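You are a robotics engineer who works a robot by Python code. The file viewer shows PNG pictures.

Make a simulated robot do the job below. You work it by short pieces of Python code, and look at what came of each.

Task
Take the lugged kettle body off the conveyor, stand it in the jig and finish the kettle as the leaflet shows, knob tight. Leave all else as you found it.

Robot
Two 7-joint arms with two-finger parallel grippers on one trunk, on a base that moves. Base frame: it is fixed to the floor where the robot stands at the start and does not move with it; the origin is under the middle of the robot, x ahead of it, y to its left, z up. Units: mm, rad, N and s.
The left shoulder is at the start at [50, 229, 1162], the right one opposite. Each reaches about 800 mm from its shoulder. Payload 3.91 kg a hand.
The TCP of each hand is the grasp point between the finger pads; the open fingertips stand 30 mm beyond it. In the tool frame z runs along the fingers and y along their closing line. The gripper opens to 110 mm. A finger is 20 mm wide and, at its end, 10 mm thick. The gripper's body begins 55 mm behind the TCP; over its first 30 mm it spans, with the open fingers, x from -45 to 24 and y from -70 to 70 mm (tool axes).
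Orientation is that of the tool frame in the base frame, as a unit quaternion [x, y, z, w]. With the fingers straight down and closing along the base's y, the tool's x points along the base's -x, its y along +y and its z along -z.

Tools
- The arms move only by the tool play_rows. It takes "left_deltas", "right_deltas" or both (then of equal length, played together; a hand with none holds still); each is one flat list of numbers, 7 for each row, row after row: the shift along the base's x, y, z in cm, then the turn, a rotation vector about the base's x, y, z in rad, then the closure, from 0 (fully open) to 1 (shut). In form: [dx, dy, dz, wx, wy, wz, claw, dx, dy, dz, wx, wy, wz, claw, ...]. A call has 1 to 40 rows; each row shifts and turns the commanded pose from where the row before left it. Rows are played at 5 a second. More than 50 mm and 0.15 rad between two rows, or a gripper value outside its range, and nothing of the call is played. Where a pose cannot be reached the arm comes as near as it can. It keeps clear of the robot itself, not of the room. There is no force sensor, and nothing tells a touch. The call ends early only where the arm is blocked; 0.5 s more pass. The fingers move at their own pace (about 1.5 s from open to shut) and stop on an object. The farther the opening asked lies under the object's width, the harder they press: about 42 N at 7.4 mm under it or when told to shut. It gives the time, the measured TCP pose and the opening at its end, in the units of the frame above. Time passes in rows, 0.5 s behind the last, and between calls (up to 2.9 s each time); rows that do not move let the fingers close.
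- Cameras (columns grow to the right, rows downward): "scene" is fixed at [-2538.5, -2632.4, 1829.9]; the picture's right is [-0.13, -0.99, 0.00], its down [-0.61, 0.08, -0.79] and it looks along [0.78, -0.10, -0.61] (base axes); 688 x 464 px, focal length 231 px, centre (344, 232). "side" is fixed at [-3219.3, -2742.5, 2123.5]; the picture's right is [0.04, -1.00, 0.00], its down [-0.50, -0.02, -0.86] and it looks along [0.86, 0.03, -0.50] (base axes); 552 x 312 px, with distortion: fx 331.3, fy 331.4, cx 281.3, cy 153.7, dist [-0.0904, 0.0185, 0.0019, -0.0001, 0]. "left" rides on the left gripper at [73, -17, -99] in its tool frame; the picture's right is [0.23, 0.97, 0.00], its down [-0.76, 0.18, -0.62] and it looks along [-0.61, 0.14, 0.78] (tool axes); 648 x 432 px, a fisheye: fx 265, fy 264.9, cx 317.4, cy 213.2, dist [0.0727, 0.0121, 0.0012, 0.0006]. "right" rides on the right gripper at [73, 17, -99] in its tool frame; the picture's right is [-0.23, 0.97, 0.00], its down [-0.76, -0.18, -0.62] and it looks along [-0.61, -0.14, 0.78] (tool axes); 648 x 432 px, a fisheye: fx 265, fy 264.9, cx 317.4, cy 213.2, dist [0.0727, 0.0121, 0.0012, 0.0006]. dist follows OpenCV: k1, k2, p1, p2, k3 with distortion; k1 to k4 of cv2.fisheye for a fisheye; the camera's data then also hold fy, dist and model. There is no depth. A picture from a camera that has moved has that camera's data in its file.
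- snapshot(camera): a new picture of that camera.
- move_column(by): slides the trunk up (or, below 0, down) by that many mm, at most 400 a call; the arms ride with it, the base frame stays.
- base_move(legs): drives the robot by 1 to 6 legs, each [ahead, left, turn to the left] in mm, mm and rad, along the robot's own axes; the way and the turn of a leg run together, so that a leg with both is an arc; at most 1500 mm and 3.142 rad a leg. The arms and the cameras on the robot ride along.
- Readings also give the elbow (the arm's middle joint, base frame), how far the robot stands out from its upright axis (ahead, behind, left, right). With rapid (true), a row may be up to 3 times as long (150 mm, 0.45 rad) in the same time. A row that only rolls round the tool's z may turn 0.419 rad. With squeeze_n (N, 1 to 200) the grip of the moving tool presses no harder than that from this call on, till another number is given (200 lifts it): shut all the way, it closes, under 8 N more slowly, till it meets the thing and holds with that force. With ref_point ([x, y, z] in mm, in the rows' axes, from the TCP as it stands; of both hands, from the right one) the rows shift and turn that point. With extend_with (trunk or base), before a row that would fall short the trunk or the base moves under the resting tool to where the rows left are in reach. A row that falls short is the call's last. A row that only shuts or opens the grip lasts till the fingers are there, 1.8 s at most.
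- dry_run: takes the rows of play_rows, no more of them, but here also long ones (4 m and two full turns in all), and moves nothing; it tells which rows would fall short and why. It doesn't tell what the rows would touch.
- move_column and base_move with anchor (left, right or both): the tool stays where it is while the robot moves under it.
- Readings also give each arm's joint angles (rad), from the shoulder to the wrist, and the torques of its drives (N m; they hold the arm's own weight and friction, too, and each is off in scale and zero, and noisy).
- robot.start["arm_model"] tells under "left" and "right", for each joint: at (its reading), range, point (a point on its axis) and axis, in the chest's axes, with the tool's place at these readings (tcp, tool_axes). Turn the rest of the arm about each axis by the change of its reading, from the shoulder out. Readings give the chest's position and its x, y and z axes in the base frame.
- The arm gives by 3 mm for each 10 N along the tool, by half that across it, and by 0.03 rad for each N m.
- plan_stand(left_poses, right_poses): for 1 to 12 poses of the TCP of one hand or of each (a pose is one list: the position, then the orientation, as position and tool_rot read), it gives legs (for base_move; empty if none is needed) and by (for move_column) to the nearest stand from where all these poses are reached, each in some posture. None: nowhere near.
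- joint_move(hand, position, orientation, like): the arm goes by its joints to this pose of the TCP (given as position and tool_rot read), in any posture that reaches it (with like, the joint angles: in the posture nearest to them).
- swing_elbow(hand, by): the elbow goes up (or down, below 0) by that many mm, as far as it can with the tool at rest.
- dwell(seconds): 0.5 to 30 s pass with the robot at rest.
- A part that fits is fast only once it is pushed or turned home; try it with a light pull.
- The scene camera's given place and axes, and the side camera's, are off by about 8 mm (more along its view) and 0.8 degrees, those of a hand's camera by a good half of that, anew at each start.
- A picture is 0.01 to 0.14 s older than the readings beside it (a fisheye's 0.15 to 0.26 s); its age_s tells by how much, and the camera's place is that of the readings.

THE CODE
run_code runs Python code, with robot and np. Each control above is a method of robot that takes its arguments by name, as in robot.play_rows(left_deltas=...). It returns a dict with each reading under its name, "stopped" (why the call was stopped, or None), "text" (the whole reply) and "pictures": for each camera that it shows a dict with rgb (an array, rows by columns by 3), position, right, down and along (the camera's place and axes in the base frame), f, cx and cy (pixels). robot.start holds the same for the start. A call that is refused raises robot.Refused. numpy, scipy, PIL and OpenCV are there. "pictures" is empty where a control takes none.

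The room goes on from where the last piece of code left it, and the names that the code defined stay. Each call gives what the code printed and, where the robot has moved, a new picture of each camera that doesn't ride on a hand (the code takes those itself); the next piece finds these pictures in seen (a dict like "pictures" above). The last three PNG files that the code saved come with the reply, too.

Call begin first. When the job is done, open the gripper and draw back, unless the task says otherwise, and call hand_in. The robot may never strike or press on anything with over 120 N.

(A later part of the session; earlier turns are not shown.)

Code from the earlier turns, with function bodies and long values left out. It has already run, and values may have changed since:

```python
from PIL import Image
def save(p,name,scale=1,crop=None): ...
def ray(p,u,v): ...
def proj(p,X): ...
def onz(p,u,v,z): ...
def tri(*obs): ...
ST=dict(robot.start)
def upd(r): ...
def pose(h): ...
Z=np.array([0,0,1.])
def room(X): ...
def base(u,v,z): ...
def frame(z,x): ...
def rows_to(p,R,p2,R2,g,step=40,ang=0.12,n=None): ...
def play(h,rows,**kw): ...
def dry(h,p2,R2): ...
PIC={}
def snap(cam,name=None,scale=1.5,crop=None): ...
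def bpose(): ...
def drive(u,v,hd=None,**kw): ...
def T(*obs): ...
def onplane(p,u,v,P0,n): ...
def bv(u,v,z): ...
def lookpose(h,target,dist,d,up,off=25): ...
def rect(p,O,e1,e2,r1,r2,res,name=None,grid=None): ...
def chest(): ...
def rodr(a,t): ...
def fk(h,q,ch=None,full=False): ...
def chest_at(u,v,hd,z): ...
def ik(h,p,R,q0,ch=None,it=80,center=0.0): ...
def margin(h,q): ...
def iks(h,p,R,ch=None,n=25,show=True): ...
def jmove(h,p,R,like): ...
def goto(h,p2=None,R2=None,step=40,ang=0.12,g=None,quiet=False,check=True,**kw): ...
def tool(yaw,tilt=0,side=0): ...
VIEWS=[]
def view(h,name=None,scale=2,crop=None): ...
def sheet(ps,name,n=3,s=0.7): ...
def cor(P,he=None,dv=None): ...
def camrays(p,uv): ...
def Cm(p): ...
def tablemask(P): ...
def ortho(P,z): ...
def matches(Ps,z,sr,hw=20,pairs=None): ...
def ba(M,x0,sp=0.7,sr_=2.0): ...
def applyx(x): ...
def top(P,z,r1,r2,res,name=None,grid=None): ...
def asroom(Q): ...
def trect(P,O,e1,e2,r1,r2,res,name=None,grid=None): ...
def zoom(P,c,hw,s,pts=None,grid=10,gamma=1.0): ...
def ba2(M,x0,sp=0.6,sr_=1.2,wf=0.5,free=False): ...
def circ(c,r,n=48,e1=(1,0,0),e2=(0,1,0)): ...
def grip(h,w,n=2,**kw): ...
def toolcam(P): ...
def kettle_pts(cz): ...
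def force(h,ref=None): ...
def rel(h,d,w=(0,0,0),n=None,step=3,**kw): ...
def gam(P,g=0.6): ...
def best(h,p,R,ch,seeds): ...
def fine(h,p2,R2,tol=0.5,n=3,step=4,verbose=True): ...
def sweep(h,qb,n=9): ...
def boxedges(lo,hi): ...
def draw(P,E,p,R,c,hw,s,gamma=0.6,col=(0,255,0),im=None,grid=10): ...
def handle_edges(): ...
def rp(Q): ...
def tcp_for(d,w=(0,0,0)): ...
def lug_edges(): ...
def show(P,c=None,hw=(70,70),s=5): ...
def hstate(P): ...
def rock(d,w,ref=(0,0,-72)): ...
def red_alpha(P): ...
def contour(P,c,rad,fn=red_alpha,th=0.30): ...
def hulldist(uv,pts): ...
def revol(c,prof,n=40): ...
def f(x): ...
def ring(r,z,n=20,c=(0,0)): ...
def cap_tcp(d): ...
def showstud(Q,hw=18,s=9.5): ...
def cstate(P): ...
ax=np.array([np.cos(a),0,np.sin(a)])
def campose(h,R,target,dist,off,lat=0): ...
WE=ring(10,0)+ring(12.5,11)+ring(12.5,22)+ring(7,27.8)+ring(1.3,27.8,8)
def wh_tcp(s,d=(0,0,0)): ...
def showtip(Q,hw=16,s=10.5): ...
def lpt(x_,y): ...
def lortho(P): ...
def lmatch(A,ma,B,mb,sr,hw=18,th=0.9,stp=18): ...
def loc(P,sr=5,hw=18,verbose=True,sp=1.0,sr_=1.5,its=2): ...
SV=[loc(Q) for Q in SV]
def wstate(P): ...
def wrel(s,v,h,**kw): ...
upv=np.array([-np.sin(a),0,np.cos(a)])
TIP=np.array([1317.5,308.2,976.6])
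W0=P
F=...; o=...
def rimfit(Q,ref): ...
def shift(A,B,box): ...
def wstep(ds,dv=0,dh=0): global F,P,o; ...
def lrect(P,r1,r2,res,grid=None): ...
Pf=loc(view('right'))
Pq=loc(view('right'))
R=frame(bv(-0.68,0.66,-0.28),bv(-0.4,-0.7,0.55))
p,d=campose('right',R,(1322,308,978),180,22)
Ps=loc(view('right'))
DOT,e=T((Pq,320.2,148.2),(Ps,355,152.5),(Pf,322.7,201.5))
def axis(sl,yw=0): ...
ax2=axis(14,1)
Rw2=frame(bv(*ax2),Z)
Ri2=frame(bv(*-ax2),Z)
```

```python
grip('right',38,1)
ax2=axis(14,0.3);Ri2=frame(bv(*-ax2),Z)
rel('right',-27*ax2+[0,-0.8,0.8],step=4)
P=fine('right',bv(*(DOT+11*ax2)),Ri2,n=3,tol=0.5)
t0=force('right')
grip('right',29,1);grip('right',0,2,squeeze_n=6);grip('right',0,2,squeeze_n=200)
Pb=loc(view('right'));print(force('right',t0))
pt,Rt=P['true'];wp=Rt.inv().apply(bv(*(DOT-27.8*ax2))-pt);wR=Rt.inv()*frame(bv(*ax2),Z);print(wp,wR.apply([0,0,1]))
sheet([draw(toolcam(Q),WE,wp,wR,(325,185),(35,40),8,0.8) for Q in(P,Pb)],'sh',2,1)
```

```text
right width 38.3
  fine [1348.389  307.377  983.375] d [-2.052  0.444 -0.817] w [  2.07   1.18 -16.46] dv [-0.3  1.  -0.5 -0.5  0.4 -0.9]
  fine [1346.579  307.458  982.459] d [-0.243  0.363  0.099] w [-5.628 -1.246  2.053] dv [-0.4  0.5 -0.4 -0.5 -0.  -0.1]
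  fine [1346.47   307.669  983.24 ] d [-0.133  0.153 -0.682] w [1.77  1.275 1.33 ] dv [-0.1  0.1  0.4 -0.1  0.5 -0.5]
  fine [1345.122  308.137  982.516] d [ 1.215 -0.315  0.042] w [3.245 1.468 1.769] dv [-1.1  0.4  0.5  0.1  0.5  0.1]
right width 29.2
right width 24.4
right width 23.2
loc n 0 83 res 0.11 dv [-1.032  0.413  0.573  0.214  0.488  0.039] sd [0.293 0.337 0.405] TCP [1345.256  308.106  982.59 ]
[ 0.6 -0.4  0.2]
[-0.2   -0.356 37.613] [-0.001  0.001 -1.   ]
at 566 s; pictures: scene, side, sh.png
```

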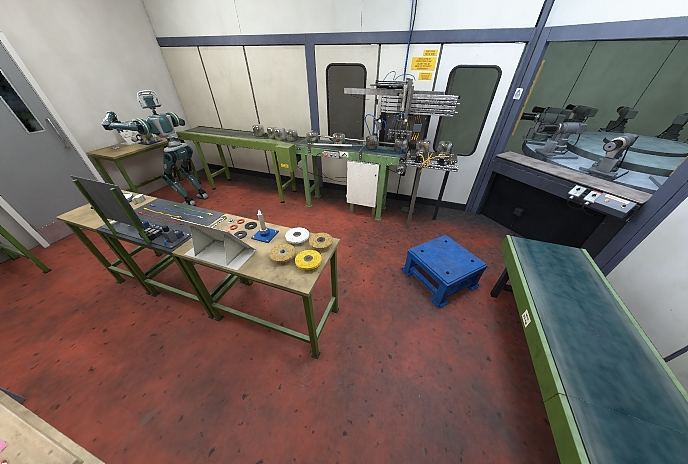

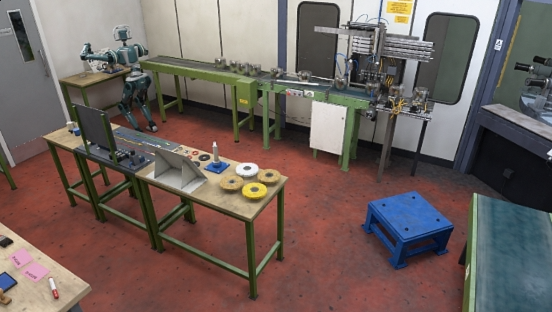

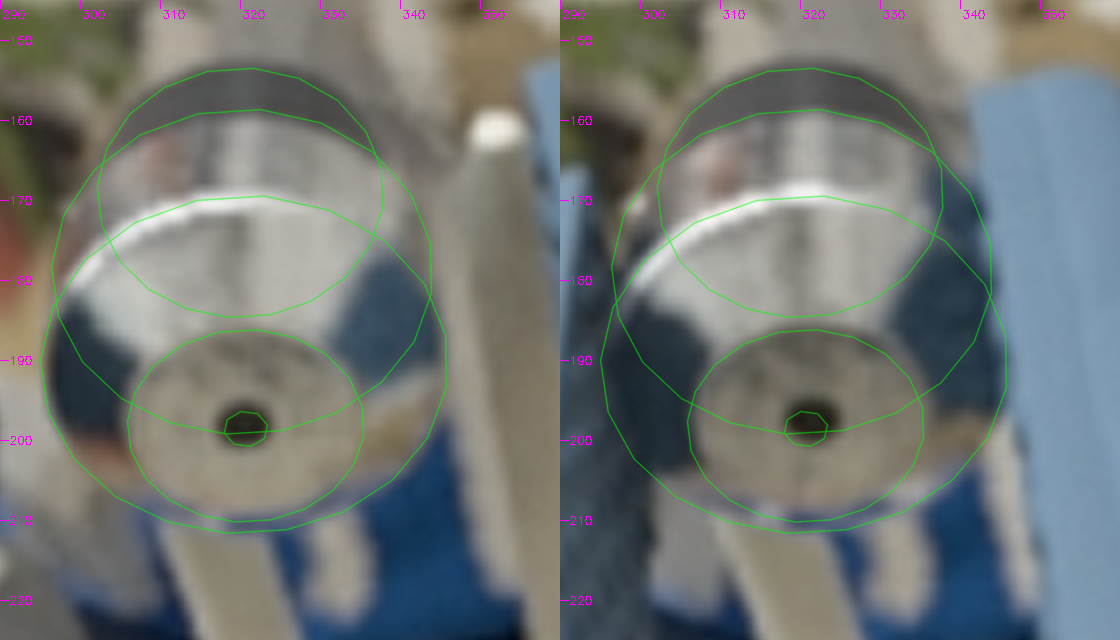

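```python
wp=np.array([0.0,0.1,37.6])
REF=Pb
def wst(Q):
    pt,Rt=Q['true'];zt=-room(Rt.apply([0,0,1]));mid=room(pt+Rt.apply(wp-[0,0,5]))-(TIP-5*ax);xr=room(Rt.apply([1,0,0]))
    o=np.array([mid@ax,mid[1],mid@upv]);print('pos',np.round(o,1),'slope %.1f yaw %.1f roll %.1f'%(np.degrees(np.arcsin(zt[2])),np.degrees(np.arctan2(zt[1],zt[0])),np.degrees(np.arctan2(xr[1],xr@upv))));return o
def ws(d=(0,0,0),w=(0,0,0),n=None,rim=True):
    """d: along, side, up ; w: room rotvec about the middle of the bore"""
    global P,o,F
    pt,Rt=pose('right');rp_=[float(a_) for a_ in Rt.apply(wp-[0,0,5])]
    rel('right',d[0]*ax+np.array([0,d[1],0])+d[2]*upv,w,n=n,step=1.5,ref_point=rp_);F=force('right',t0);P=loc(view('right'),verbose=False)
    print('F ax %.1f side %.1f up %.1f'%(F@ax,F[1],F@upv),'t567',np.round((force('right')-t0)[4:],2),'rim',rimfit(P,REF) if rim else '',end=' ');o=wst(P)
wst(Pb)
for k in range(3):
    ws((1.1,0,-0.15));print('   root',shift(Pb,P,(314,140,336,152)))
    if o[0]>-7.5:break
```

```text
pos [ 0.7 -0.1 -0.4] slope 14.1 yaw 0.3 roll 0.1
F ax -0.1 side -1.8 up 0.5 t567 [-0.1  -0.11  0.01] rim [-0.4, 0.2, 1.0, -0.2, 0.2, 0.99] pos [ 1.4  0.  -0.4] slope 14.0 yaw 0.3 roll 0.2
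   root (array([-0.17, -0.33]), 0.98)
at 567 s; pictures: scene, side
```

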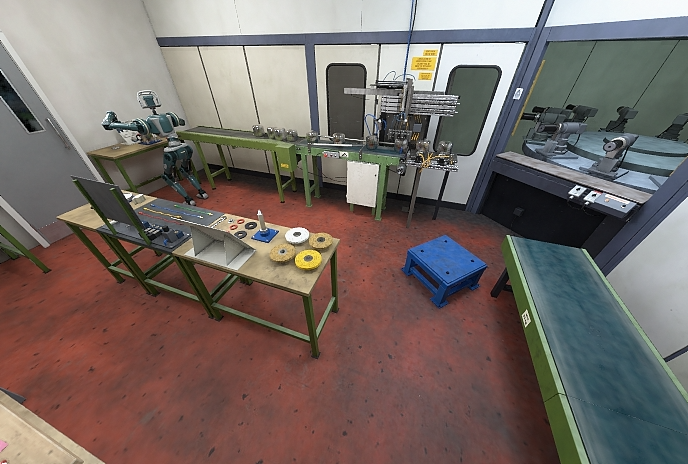

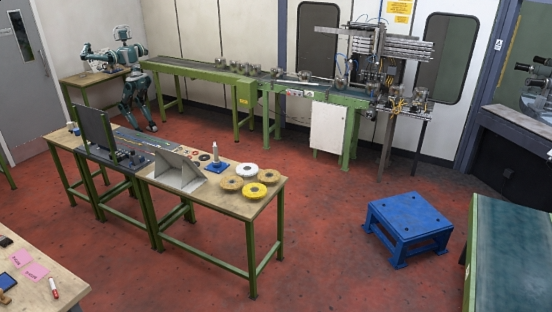

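```python
ws((0.5,0,0.2),(0,-np.radians(4),0),n=4)
ws((-0.8,0,0.2),(0,-np.radians(3.5),0),n=4)
ws((-1.5,0,0))
for k in range(4):
    ws((-0.3,0,0),(0,-np.radians(2),0),n=3)
    print('   dot',shift(Pb,P,(314,191,328,203)))
```

```text
F ax 0.5 side -0.0 up 0.4 t567 [-0.05 -0.07 -0.01] rim [-0.8, 0.0, 0.93, -0.8, -0.2, 0.93] pos [ 2.8 -0.3 -0.6] slope 17.7 yaw 0.2 roll 0.2
F ax 1.1 side -0.7 up 0.2 t567 [-0.08 -0.01 -0.01] rim [0.0, 1.8, 0.91, -0.8, -0.2, 0.84] pos [ 1.9 -0.5 -0.7] slope 21.3 yaw 0.1 roll -0.0
F ax 2.0 side -0.3 up 1.1 t567 [-0.36  0.15  0.  ] rim [-0.4, -1.0, 0.91, -0.8, -0.2, 0.84] pos [ 1.  -0.6 -0.8] slope 21.1 yaw 0.1 roll -0.0
F ax 2.0 side -1.1 up 0.6 t567 [-0.13 -0.06  0.  ] rim [-1.2, 2.2, 0.9, -1.4, -0.2, 0.78] pos [ 0.5 -0.9 -0.3] slope 23.5 yaw 0.4 roll 0.1
   dot (array([0., 0.]), 0.99)
F ax 3.5 side -1.0 up 2.2 t567 [-0.54  0.1   0.01] rim [-1.0, 1.6, 0.9, -1.2, 0.0, 0.75] pos [ 0.6 -0.9 -0.2] slope 24.9 yaw 0.2 roll 0.0
   dot (array([0., 0.]), 0.99)
F ax 2.8 side -3.2 up 2.4 t567 [-0.63 -0.27  0.01] rim [0.2, 2.8, 0.87, -0.4, 0.0, 0.72] pos [ 0.7 -0.  -0.7] slope 27.1 yaw 0.6 roll -0.2
   dot (array([0., 0.]), 0.99)
F ax 3.6 side -1.6 up 1.5 t567 [-0.41  0.07  0.  ] rim [-0.2, 0.8, 0.84, -1.0, -0.8, 0.69] pos [ 0.8 -0.4 -0.2] slope 29.3 yaw 0.1 roll -0.2
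   dot (array([0., 0.]), 0.99)
at 576 s; pictures: scene, side
```

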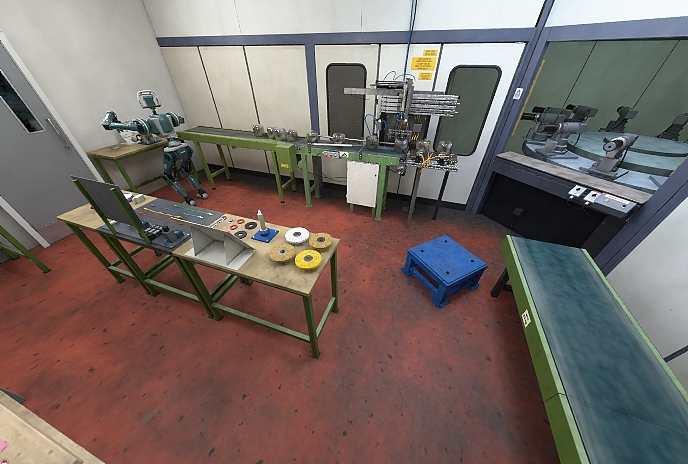

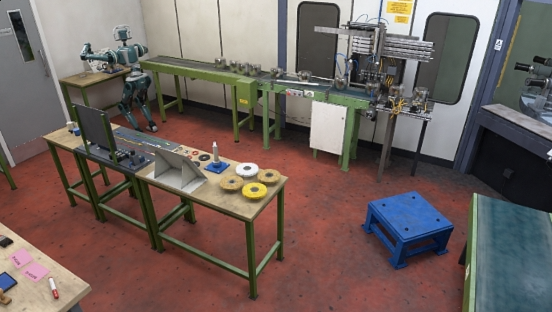

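```python
ws((0.6,0,0));REF=P
for k in range(6):
    ws((0,0,0),(0,-np.radians(1.7),0),n=3)
    sh_=shift(Pb,P,(314,191,328,203));print('   dot',sh_)
    if abs(sh_[0][1])>0.5 or abs(F@upv)>5:break
sheet([zoom(Q,(322,120),(110,110),3.1,proj(Q,circ((1189.5,309,982.3),49.5)),50) for Q in(REF,P)],'sh',2,1)
```

```text
F ax 3.6 side -2.4 up 1.5 t567 [-0.41  0.04  0.  ] rim [0.0, 1.0, 0.84, -1.0, -0.6, 0.69] pos [ 0.8 -0.5 -0.2] slope 29.3 yaw 0.1 roll -0.2
F ax 4.4 side -2.1 up 2.2 t567 [-0.5   0.11  0.01] rim [1.2, -3.6, 0.65, -0.4, -0.2, 0.98] pos [ 0.9 -0.5 -0. ] slope 30.9 yaw 0.3 roll -0.1
   dot (array([0.  , 0.17]), 0.99)
F ax 4.1 side -1.8 up 1.5 t567 [-0.41  0.11  0.01] rim [0.4, -1.6, 0.36, -0.8, -0.4, 0.97] pos [ 0.9 -0.6  0.1] slope 32.5 yaw 0.2 roll 0.2
   dot (array([0.  , 0.17]), 0.98)
F ax 5.5 side -3.0 up 2.2 t567 [-0.59  0.15  0.01] rim [1.6, -6.0, 0.2, -0.8, -0.6, 0.95] pos [ 1.3 -0.7 -0.1] slope 34.1 yaw 0.4 roll 0.0
   dot (array([0.17, 0.67]), 0.92)
at 581 s; pictures: scene, side, sh.png
```

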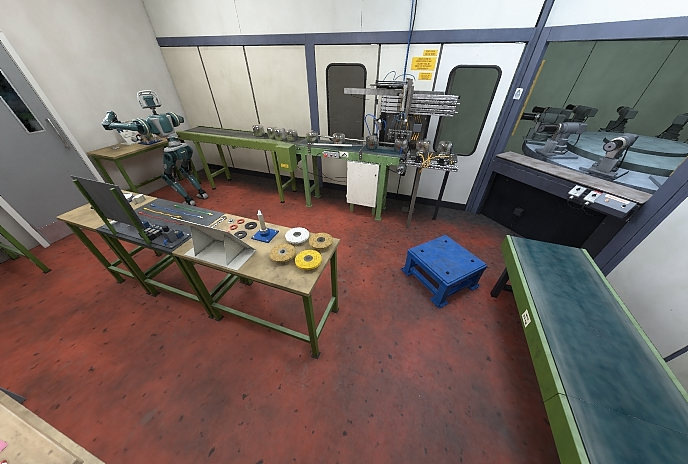

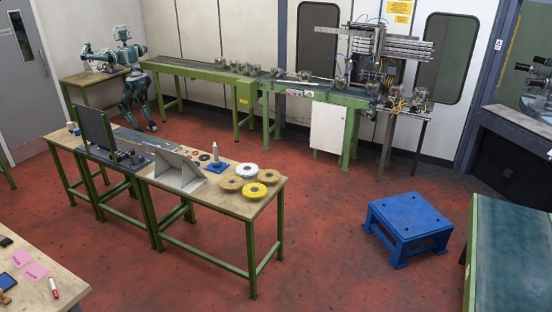

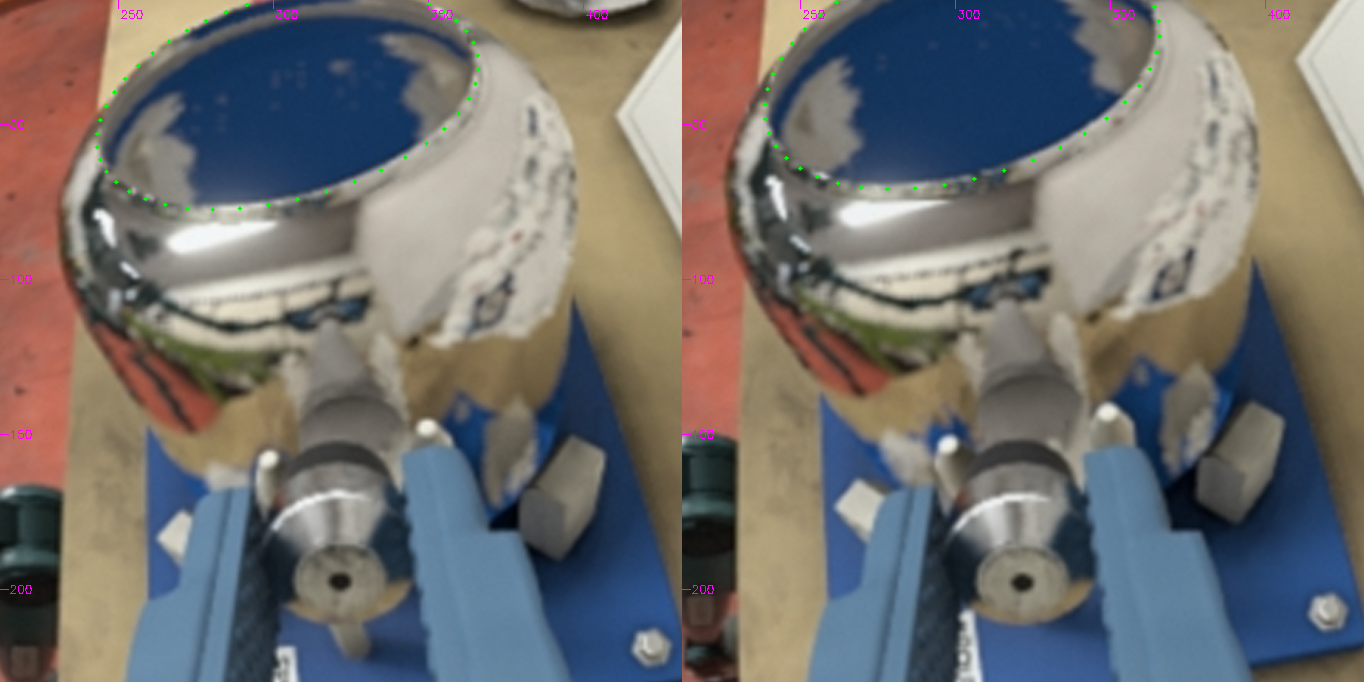

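```python
ws((0.8,0.3,-0.4),(0,np.radians(11.5),0),n=8,rim=False)
REF=P
def roll(deg,d=(0,0,0),n=None):
    zt=room(pose('right')[1].apply([0,0,1]));ws(d,zt*np.radians(deg),n=n)
ws((0,-0.7*o[1],-0.7*(o[2]+0.3)))
roll(3);roll(-3)
while F@ax<12: ws((-1.8,0,-0.2))
roll(3);roll(-6);roll(3)
```

```text
F ax 2.5 side -3.7 up 2.0 t567 [-0.46 -0.28  0.  ] rim  pos [ 0.4 -0.2 -1.1] slope 23.0 yaw 0.6 roll -0.3
F ax 1.4 side -1.2 up 0.5 t567 [-0.16 -0.08  0.01] rim [0.0, -0.4, 0.99, 0.0, 0.0, 1.0] pos [ 0.5 -0.2 -1. ] slope 23.1 yaw 0.5 roll -0.3
F ax 0.8 side -3.3 up -0.1 t567 [ 0.02 -0.16  0.03] rim [0.0, -0.6, 0.98, -0.4, 1.2, 0.99] pos [ 0.4  0.6 -0.5] slope 23.0 yaw 0.7 roll 2.9
F ax 0.8 side -0.3 up 0.1 t567 [-0.08 -0.03 -0.04] rim [0.6, -0.4, 0.99, 0.8, 0.2, 1.0] pos [ 1.4 -0.1 -1.1] slope 22.9 yaw 0.4 roll 0.0
F ax 3.1 side -2.8 up -1.1 t567 [ 0.09 -0.18  0.  ] rim [0.4, 0.0, 1.0, 0.0, 0.2, 0.99] pos [ 0.1 -0.1 -0.5] slope 22.9 yaw 0.5 roll -0.2
F ax 4.3 side -0.8 up 0.1 t567 [ 0.   -0.06  0.  ] rim [-0.8, -0.2, 0.99, -1.0, 0.0, 0.99] pos [-0.1 -0.7  0. ] slope 22.9 yaw 0.4 roll -0.1
F ax 9.6 side -0.8 up 0.2 t567 [-0.07 -0.1  -0.01] rim [0.4, -0.6, 0.98, -0.2, 0.0, 0.99] pos [-0.2 -0.4 -0.5] slope 22.8 yaw 0.4 roll -0.2
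F ax 11.9 side -2.7 up 1.5 t567 [-0.37 -0.27 -0.02] rim [-1.0, -0.4, 0.98, -1.4, 0.2, 0.99] pos [-0.  -0.1  0.3] slope 22.7 yaw 0.2 roll -0.1
F ax 13.5 side -3.6 up 2.0 t567 [-0.45 -0.31 -0.02] rim [-0.8, -0.6, 0.98, -1.2, 0.0, 0.99] pos [-0.  -0.1  0.2] slope 22.7 yaw 0.3 roll -0.1
F ax 15.4 side -2.2 up 0.9 t567 [-0.38 -0.21  0.04] rim [0.0, -1.0, 0.98, -1.4, 0.6, 0.99] pos [-0.3 -0.3  0.2] slope 22.7 yaw -0.0 roll 2.8
F ax 15.4 side -3.0 up 1.3 t567 [-0.35 -0.2  -0.04] rim [-0.6, -0.2, 0.98, -1.2, -0.8, 0.99] pos [-0.3 -0.2  0. ] slope 23.0 yaw -0.0 roll -3.1
F ax 15.3 side -3.1 up 1.5 t567 [-0.34 -0.19  0.03] rim [-0.4, -0.2, 0.99, -1.4, 0.0, 0.99] pos [-0.5 -0.1  0.1] slope 22.9 yaw 0.0 roll -0.3
at 595 s; pictures: scene, side
```

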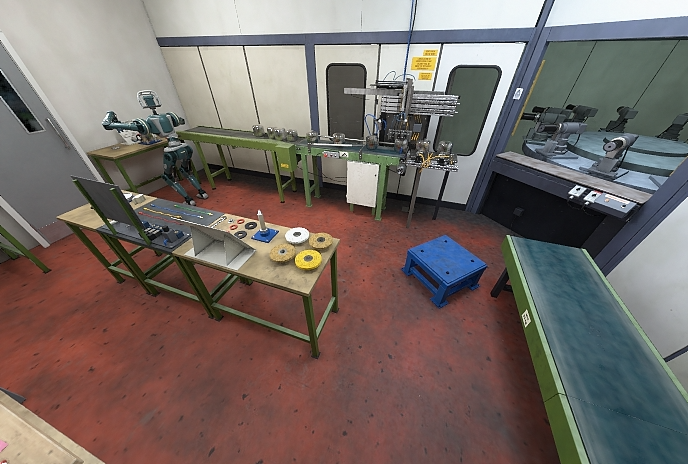

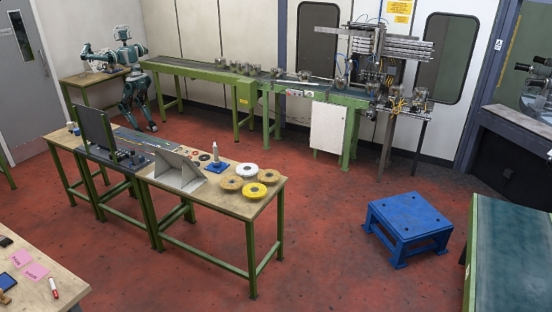

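```python
ws((2.5,0,0),rim=False)
def roll(deg,d=(0,0,0),n=None):
    zt=room(pose('right')[1].apply([0,0,1]));ws(d,zt*np.radians(deg),n=n,rim=False)
for k in range(8):
    roll(15,(0,-0.5*(o[1]+0.2),-0.5*(o[2]+0.2)))
    if abs((force('right')-t0)[6])>0.12:break
save(P,'c.png',1.5)
```

```text
F ax 9.9 side -4.4 up 1.3 t567 [-0.36 -0.42  0.03] rim  pos [-0.2  0.1 -0.1] slope 22.8 yaw 0.2 roll -0.2
F ax 10.4 side -3.7 up 1.7 t567 [-0.23 -0.25  0.03] rim  pos [-0.4  0.1 -0.1] slope 22.8 yaw 0.1 roll 14.8
F ax 9.9 side -4.4 up 1.0 t567 [-0.22 -0.16  0.03] rim  pos [-1.1 -0.1 -0.1] slope 22.9 yaw 0.1 roll 29.7
F ax 10.7 side -5.5 up 1.6 t567 [-0.38 -0.48  0.04] rim  pos [-1.  -0.6 -0.6] slope 22.7 yaw 0.5 roll 44.6
F ax 9.9 side -3.3 up 1.6 t567 [-0.44 -0.37  0.04] rim  pos [-1.8 -0.4 -0.3] slope 22.7 yaw 0.7 roll 59.9
F ax 8.6 side -5.3 up 1.4 t567 [-0.47 -0.29  0.03] rim  pos [-1.6 -0.5 -0.4] slope 22.5 yaw 1.0 roll 74.8
F ax 8.4 side -6.1 up 1.6 t567 [-0.4  -0.27  0.01] rim  pos [-1.5 -0.4  0.2] slope 22.4 yaw 0.6 roll 90.1
F ax 7.6 side -6.6 up 2.6 t567 [-0.69 -0.24  0.05] rim  pos [-2.  -0.7  0.5] slope 22.3 yaw 0.9 roll 104.6
F ax 10.2 side -6.4 up 3.0 t567 [-0.68 -0.13  0.03] rim  pos [-1.   0.2 -0.1] slope 22.1 yaw 0.8 roll 119.9
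at 612 s; pictures: scene, side, c.png
```

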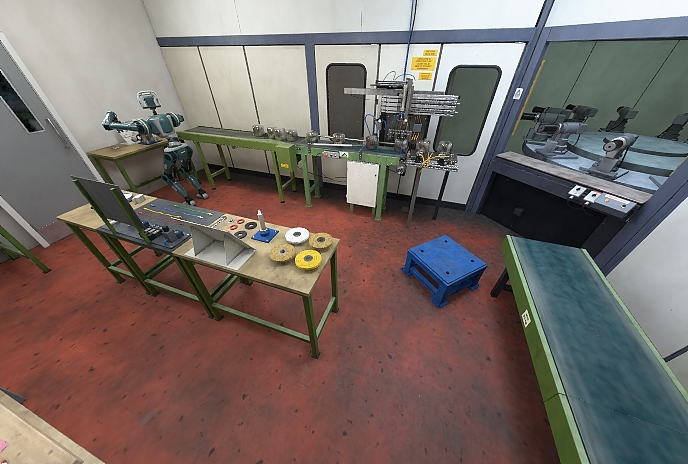

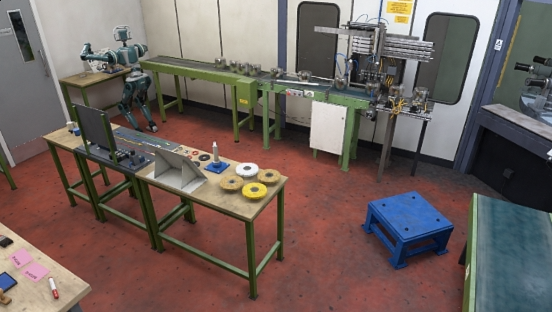

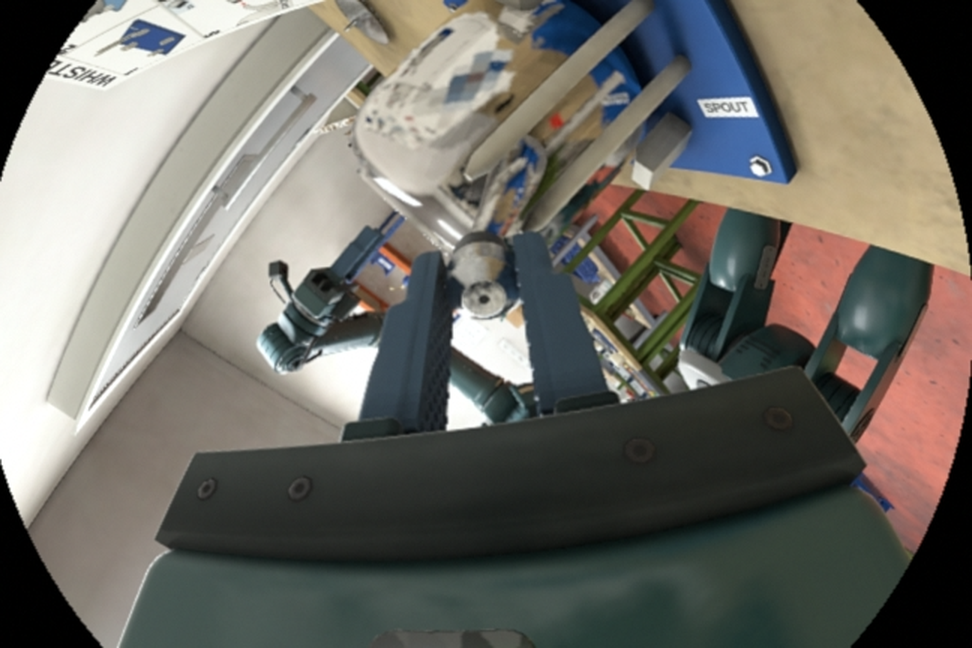

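```python
Rs=[loc(Q) for Q in VIEWS[-9:]]
for Q in Rs:
    pt,Rt=Q['tcp'];mid=room(pt+Rt.apply(wp-[0,0,5]))-(TIP-5*ax);print('reading along %.1f'%(mid@ax),'dot',shift(Pb,Q,(316,193,326,202)))
sheet([zoom(Q,(322,160),(48,52),4.7,None,10,0.8) for Q in Rs],'sh',3,1)
```

```text
loc n 0 89 res 0.10 dv [ 1.693  0.874  0.28  -0.008 -0.987 -0.346] sd [0.287 0.302 0.39 ] TCP [1342.724  308.298  987.19 ]
loc n 0 47 res 0.09 dv [ 0.47  -0.071 -0.079 -0.059 -0.06  -0.097] sd [0.305 0.368 0.447] TCP [1342.533  308.287  987.174]
loc n 5 9 res 0.12 dv [-0.499 -0.434  0.448  0.053  0.327 -0.014] sd [0.333 0.383 0.504] TCP [1341.895  308.059  986.983]
loc n 12 1 res 0.26 dv [-0.22   0.352 -0.241  0.086  0.125 -0.033] sd [0.3   0.316 0.689] TCP [1342.198  307.844  986.425]
loc n 24 0 res 0.18 dv [ 0.256 -0.204  0.04  -0.146 -0.146 -0.101] sd [0.28  0.273 0.644] TCP [1341.39   308.113  986.405]
loc n 24 0 res 0.27 dv [-0.557 -0.368 -0.023 -0.261  0.232 -0.011] sd [0.316 0.277 0.6  ] TCP [1341.626  308.141  986.348]
loc n 24 0 res 0.24 dv [ 0.252 -0.803  0.138 -0.581 -0.115 -0.289] sd [0.348 0.28  0.484] TCP [1341.44   308.151  986.909]
loc n 22 0 res 0.21 dv [-0.723 -0.358  0.791 -0.639  0.286 -0.523] sd [0.417 0.33  0.513] TCP [1340.936  307.962  986.925]
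loc n 9 0 res 0.26 dv [-0.798 -0.332  0.352 -0.267  0.328 -0.387] sd [0.597 0.42  0.66 ] TCP [1342.153  308.878  986.597]
reading along 0.3 dot (array([-0.17,  1.17]), 0.97)
reading along 0.5 dot (array([-0.33,  1.5 ]), 0.89)
reading along -1.1 dot (array([0.33, 2.  ]), 0.92)
reading along -0.0 dot (array([0.5, 2. ]), 0.95)
reading along -0.8 dot (array([0.5, 2. ]), 0.96)
reading along -0.8 dot (array([0.33, 2.  ]), 0.85)
reading along -0.9 dot (array([1., 2.]), 0.96)
reading along -0.2 dot (array([0.67, 2.  ]), 0.98)
reading along -0.6 dot (array([0.5 , 1.83]), 0.96)
at 612 s; pictures: sh.png
```

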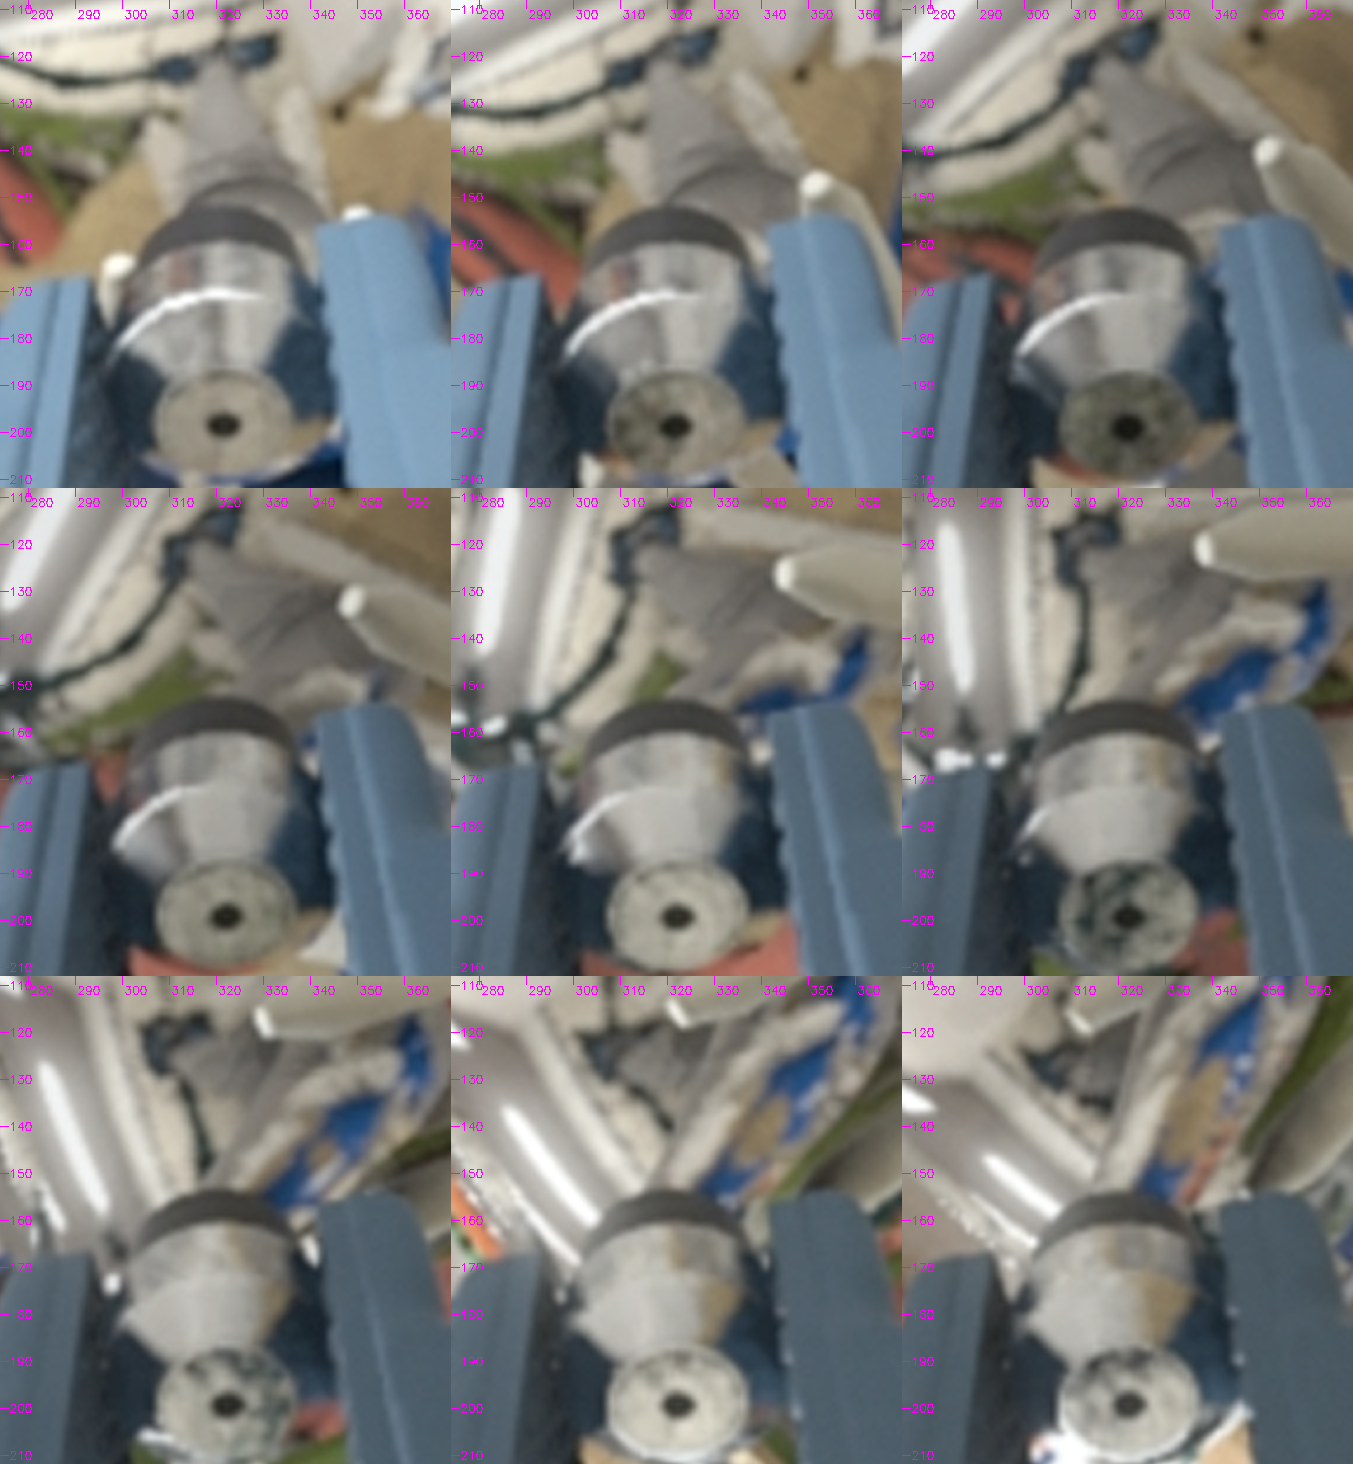

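```python
for k in range(4): roll(-30,n=5)
REF=P
def probe():
    roll(2.5,n=2);a_=force('right')[6];roll(-2.5,n=2);b_=force('right')[6];print('   PROBE %.2f'%(a_-b_),'rim',rimfit(P,W0),'dot',shift(Pb,P,(316,193,326,202)));return a_-b_
ws((0,1.2,0))
for lvl in(19,25,31):
    while F@ax<lvl: ws((-1.8,0.15,-0.35))
    if probe()>0.15:break
```

```text
F ax 8.1 side -3.5 up 1.8 t567 [-0.53  0.35 -0.08] rim  pos [-2.5  0.5 -0.4] slope 22.5 yaw 0.3 roll 90.1
F ax 7.9 side -5.4 up 1.4 t567 [-0.31  0.17 -0.02] rim  pos [-3.   0.4 -1. ] slope 22.6 yaw 0.1 roll 59.9
F ax 6.1 side -3.2 up 0.7 t567 [-0.2  -0.22 -0.04] rim  pos [-2.9  0.3 -0.6] slope 22.9 yaw 0.2 roll 29.8
F ax 4.7 side -1.4 up -0.3 t567 [-0.08  0.11 -0.03] rim  pos [-3.8  0.6 -1.3] slope 23.0 yaw -0.4 roll 0.1
F ax 5.6 side -3.7 up -0.1 t567 [-0.11 -0.24 -0.03] rim [0.0, 0.0, 1.0, -0.2, 0.2, 1.0] pos [-3.8  0.8 -1.2] slope 23.0 yaw -0.3 roll 0.1
F ax 9.0 side -3.3 up -0.2 t567 [-0.22 -0.46 -0.01] rim [0.4, 0.0, 1.0, 0.2, 0.2, 1.0] pos [-3.7  1.2 -1.4] slope 23.0 yaw -0.2 roll -0.0
F ax 12.4 side -3.2 up 0.7 t567 [-0.29 -0.48  0.  ] rim [0.2, 0.2, 0.99, 0.0, 0.2, 1.0] pos [-3.8  1.2 -1.2] slope 23.0 yaw -0.3 roll -0.1
F ax 14.8 side -6.5 up 0.9 t567 [-0.43 -0.74  0.  ] rim [0.4, 0.4, 0.99, 0.2, 0.2, 1.0] pos [-3.7  1.3 -1.3] slope 22.9 yaw -0.2 roll -0.1
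F ax 19.4 side -3.6 up 3.2 t567 [-0.73 -0.57 -0.01] rim [1.2, 0.4, 0.98, 0.8, 0.2, 1.0] pos [-3.9  1.3 -1.7] slope 22.9 yaw -0.4 roll -0.2
F ax 19.2 side -6.0 up 3.7 t567 [-0.68 -0.61  0.04] rim  pos [-3.8  1.4 -1.3] slope 22.6 yaw -0.3 roll 2.2
F ax 17.8 side -5.2 up 2.0 t567 [-0.58 -0.59 -0.02] rim  pos [-4.1  1.5 -1.2] slope 22.8 yaw -0.4 roll -0.4
   PROBE 0.06 rim [0.0, -0.2, 0.97, -0.6, 0.4, 0.99] dot (array([0.17, 4.83]), 0.98)
F ax 21.0 side -3.7 up 2.2 t567 [-0.73 -0.39  0.  ] rim [0.8, 0.4, 0.99, 0.2, 0.0, 0.99] pos [-4.1  1.5 -1.3] slope 22.7 yaw -0.4 roll -0.4
F ax 22.5 side -5.6 up 3.7 t567 [-0.86 -0.83  0.  ] rim [0.8, 0.2, 0.99, 0.2, 0.0, 0.99] pos [-4.1  1.6 -1.4] slope 22.8 yaw -0.4 roll -0.5
F ax 26.5 side -4.7 up 3.7 t567 [-0.87 -0.64 -0.03] rim [0.0, 0.2, 0.98, -0.2, 0.2, 0.99] pos [-4.1  1.8 -1.2] slope 22.7 yaw -0.6 roll -0.4
F ax 25.1 side -6.3 up 2.5 t567 [-0.69 -0.68  0.02] rim  pos [-5.5  1.9 -1. ] slope 22.8 yaw -0.4 roll 2.2
F ax 24.5 side -7.1 up 3.8 t567 [-0.94 -0.77 -0.03] rim  pos [-5.6  2.1 -1.4] slope 22.6 yaw -0.3 roll -0.0
   PROBE 0.05 rim [-0.8, -0.4, 0.98, -0.8, 0.8, 0.99] dot (array([0.17, 6.  ]), 0.88)
F ax 26.7 side -4.7 up 3.6 t567 [-0.89 -0.67 -0.02] rim [-0.2, -0.2, 1.0, -0.2, 0.6, 0.99] pos [-5.8  2.1 -1.4] slope 22.6 yaw -0.3 roll -0.0
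F ax 26.9 side -4.2 up 4.2 t567 [-0.96 -0.53 -0.02] rim [1.6, -0.6, 0.99, 1.2, 0.8, 0.99] pos [-7.8  2.5 -2.6] slope 22.5 yaw -0.3 roll -0.2
F ax 27.4 side -7.5 up 3.8 t567 [-0.96 -0.94 -0.01] rim [-0.2, 0.4, 0.99, -0.4, 0.6, 0.99] pos [-9.7  2.  -1.9] slope 22.7 yaw -0.3 roll -0.1
F ax 30.0 side -8.5 up 4.1 t567 [-1.05 -1.01 -0.01] rim [-0.4, 0.2, 0.98, -0.6, 0.6, 0.99] pos [-10.4   2.1  -1.9] slope 22.7 yaw -0.3 roll -0.1
F ax 31.3 side -8.1 up 5.5 t567 [-1.18 -0.91 -0.02] rim [0.4, -0.8, 0.99, -0.2, 0.6, 0.99] pos [-10.6   2.4  -2.1] slope 22.6 yaw -0.4 roll -0.2
F ax 32.5 side -8.1 up 4.4 t567 [-1.1  -0.93  0.05] rim  pos [-10.7   2.6  -2.2] slope 22.7 yaw -0.5 roll 2.2
F ax 32.8 side -6.0 up 4.3 t567 [-1.11 -0.8  -0.01] rim  pos [-10.8   2.8  -2.2] slope 22.5 yaw -0.5 roll -0.3
   PROBE 0.06 rim [0.0, -0.6, 0.98, -0.6, 1.0, 0.98] dot (array([0.67, 2.33]), 0.69)
at 640 s; pictures: scene, side
```

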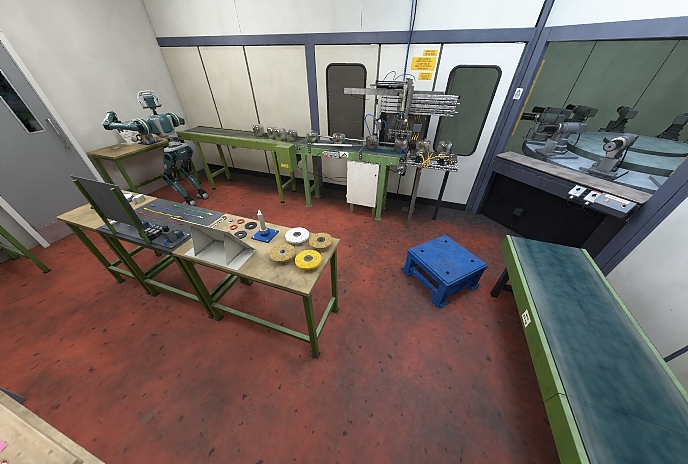

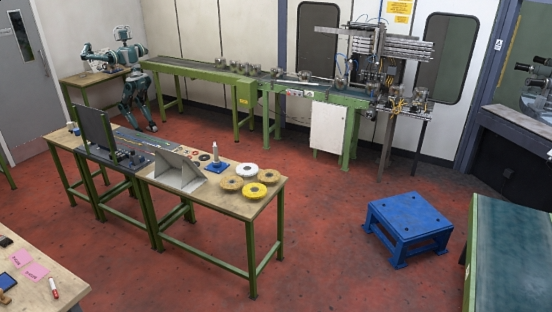

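```python
print(ST.keys())
print(pose('right'))
print(force('right'), force('right',t0))
```

```text
dict_keys(['stopped', 'text', 't', 'left_position', 'left_tool_rot', 'left_width', 'left_joint angles', 'left_joint torques', 'left_elbow', 'right_position', 'right_tool_rot', 'right_width', 'right_joint angles', 'right_joint torques', 'right_elbow', 'trunk travel left (down, up)', 'robot x, y, heading', 'stands out', 'chest position', 'chest axes', 'pictures', 'arm_model', "left joints allow a turn about the tool's z of", "right joints allow a turn about the tool's z of", 'right hand out of reach, approached as far as the arm can'])
(array([1333.8, -312.3,  980.2]), Rotation.from_matrix(array([[-0.347,  0.449, -0.823],
                            [ 0.167,  0.893,  0.417],
                            [ 0.923,  0.007, -0.385]])))
[ 5.65 -9.86 -1.17  8.25 -0.25 -0.75  0.02] [28.8 -7.5 16.4]
at 640 s; pictures: none, as the robot has not moved
```

```python
ws((5,-0.8,1))
ws((4,-0.6,0.8))
ws((3,-0.4,0.5))
```

```text
F ax 24.5 side -5.0 up 3.8 t567 [-0.8  -0.48 -0.03] rim [0.8, -0.6, 0.99, 0.2, 0.8, 0.99] pos [-10.7   2.9  -2.4] slope 22.5 yaw -0.5 roll -0.2
F ax 16.4 side -0.3 up 2.0 t567 [-0.48  0.21 -0.02] rim [0.6, 0.0, 0.98, 0.4, 0.6, 0.99] pos [-10.7   2.8  -2.6] slope 22.6 yaw -0.6 roll -0.1
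F ax 10.3 side -0.6 up 2.5 t567 [-0.54  0.39 -0.01] rim [0.6, 0.4, 0.99, 0.6, 0.6, 0.99] pos [-10.7   2.7  -2.8] slope 22.6 yaw -0.6 roll -0.1
at 644 s; pictures: scene, side
```

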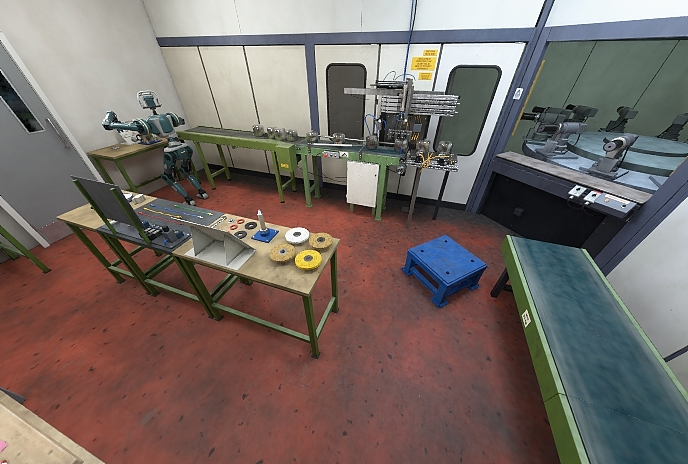

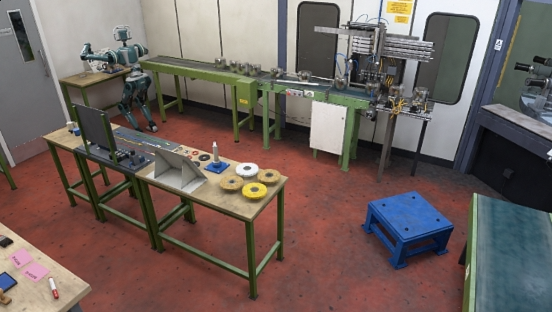

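```python
ws((2.5,0,0.5))
ws((1.5,0,0.3))
save(zoom(P,(321,200),(90,70),5,gamma=0.7),'a.png')
```

```text
F ax 7.2 side 1.8 up 0.4 t567 [-0.18  0.62 -0.02] rim [0.2, -0.4, 0.99, 0.0, 0.4, 0.99] pos [-10.6   2.3  -2.4] slope 22.8 yaw -0.7 roll 0.0
F ax 4.1 side 0.5 up -0.3 t567 [-0.07  0.23 -0.03] rim [0.4, -0.4, 0.99, 0.0, 0.4, 0.99] pos [-10.5   2.2  -2.4] slope 22.8 yaw -0.6 roll 0.0
at 646 s; pictures: scene, side, a.png
```

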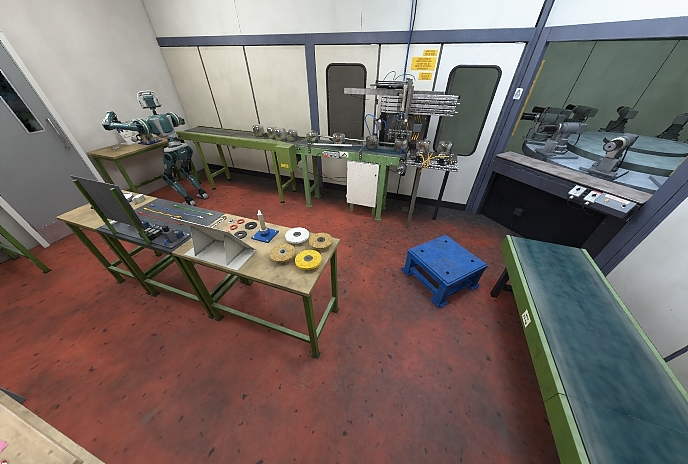

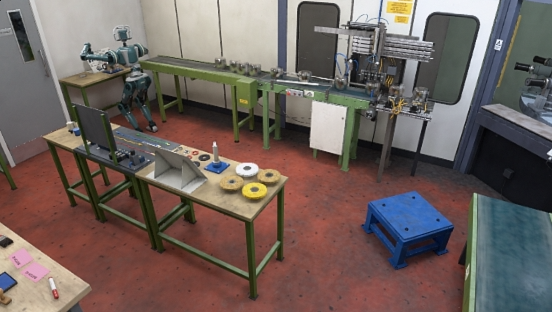

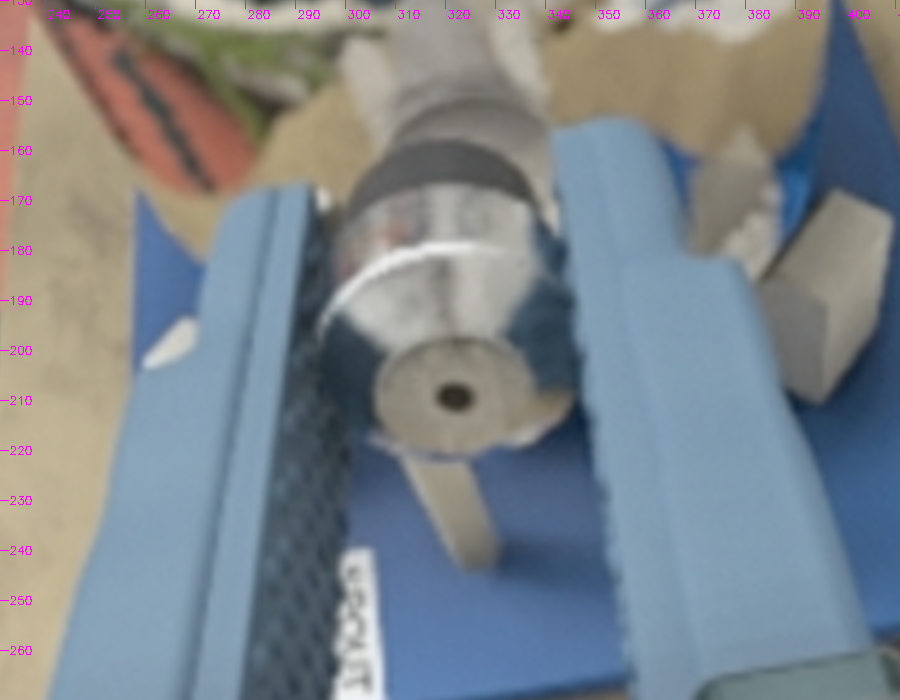

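```python
P_in=P
for k in range(5):
    ws((1.2,0,0))
    if F@ax<-5: break
save(sheet([zoom(P_in,(321,170),(70,70),5,gamma=0.7),zoom(P,(321,170),(70,70),5,gamma=0.7)],'a.png',2,1),'a.png') if False else sheet([zoom(P_in,(321,170),(70,70),5,gamma=0.7),zoom(P,(321,170),(70,70),5,gamma=0.7)],'a.png',2,1)
```

```text
F ax 3.5 side 0.9 up 0.5 t567 [-0.06  0.51 -0.06] rim [1.0, 0.0, 0.98, 0.6, 0.4, 1.0] pos [-10.1   2.4  -2.8] slope 22.8 yaw -0.7 roll -0.0
F ax 1.9 side 1.9 up -0.9 t567 [ 0.06  0.49 -0.04] rim [1.0, 0.2, 0.99, 0.4, 0.2, 0.99] pos [-9.7  1.8 -2.8] slope 22.9 yaw -0.6 roll -0.0
F ax 0.8 side -1.0 up -0.2 t567 [-0.02  0.18 -0.05] rim [1.2, -0.4, 0.99, 0.8, 0.4, 0.99] pos [-9.4  1.5 -3. ] slope 22.8 yaw -0.3 roll 0.0
F ax -0.8 side -1.1 up -1.3 t567 [0.12 0.02 0.04] rim [2.2, -1.4, 0.99, 1.8, -0.6, 0.99] pos [-7.6  0.7 -3.1] slope 22.9 yaw -0.2 roll -0.0
F ax -1.3 side -1.0 up -2.2 t567 [ 0.3  -0.01  0.02] rim [3.6, -1.2, 0.99, 3.0, -0.6, 0.99] pos [-6.1  0.9 -3.3] slope 23.0 yaw -0.1 roll -0.0
at 652 s; pictures: scene, side, a.png.png
```

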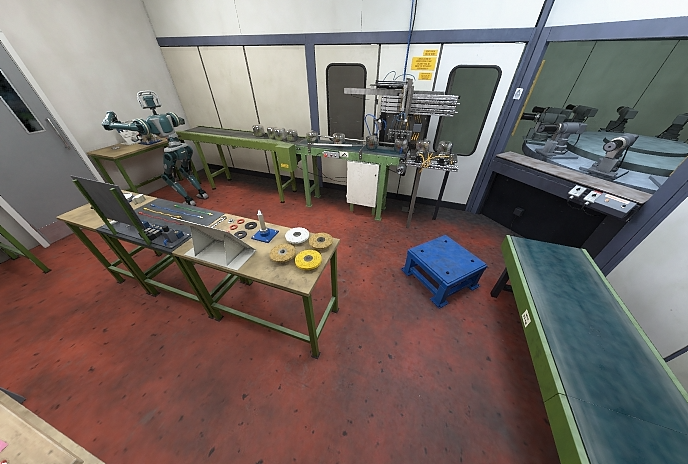

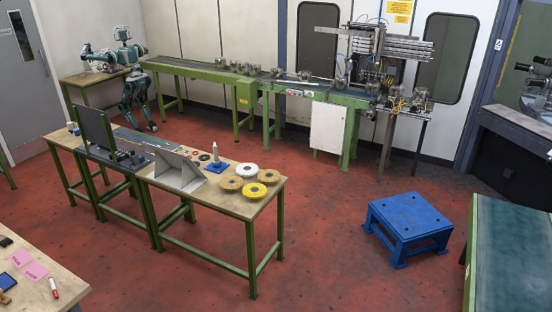

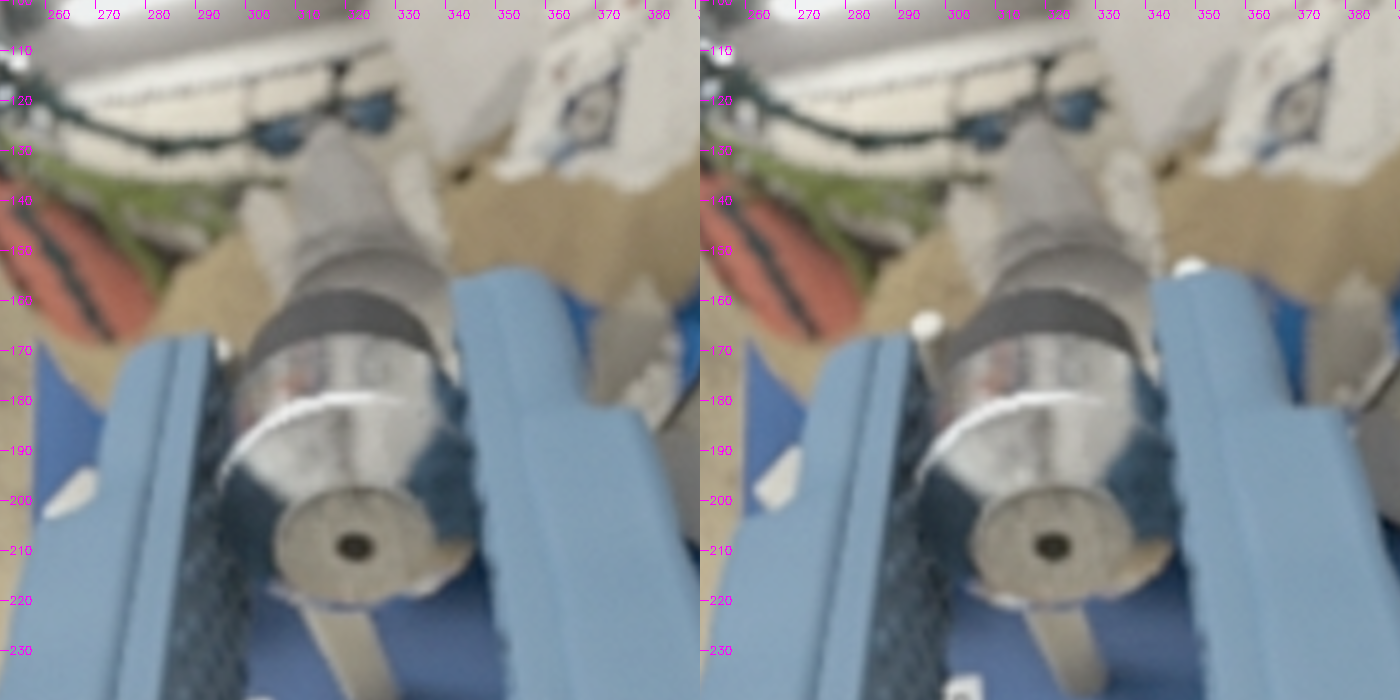

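```python
ws((-1.5,0,-0.3))
ws((-1.5,0,0))
P_g=P
grip('right',45,3)
P_o=loc(view('right'))
print(rimfit(P_o,REF), shift(P_g,P_o,(316,204,328,215)))
sheet([zoom(P_g,(321,185),(50,50),7,gamma=0.7),zoom(P_o,(321,185),(50,50),7,gamma=0.7)],'a',2,1)
```

```text
F ax 1.8 side -1.3 up -0.1 t567 [-0.16  0.06  0.03] rim [2.0, -1.2, 0.99, 2.0, -1.0, 0.99] pos [-7.8  0.4 -3.3] slope 22.8 yaw -0.1 roll -0.0
F ax 3.9 side -0.3 up 0.4 t567 [-0.19 -0.01  0.  ] rim [1.0, -1.4, 0.98, 1.2, -0.8, 0.99] pos [-8.   0.8 -2.9] slope 22.7 yaw 0.0 roll 0.0
right width 45.2
loc n 0 78 res 0.09 dv [-0.406 -0.557  0.108 -0.215 -0.384  0.33 ] sd [0.291 0.317 0.399] TCP [1336.349  309.08   981.202]
[2.0, -1.4, 0.99, 2.0, -0.6, 0.99] (array([0.33, 1.  ]), 0.99)
at 657 s; pictures: scene, side, a.png
```

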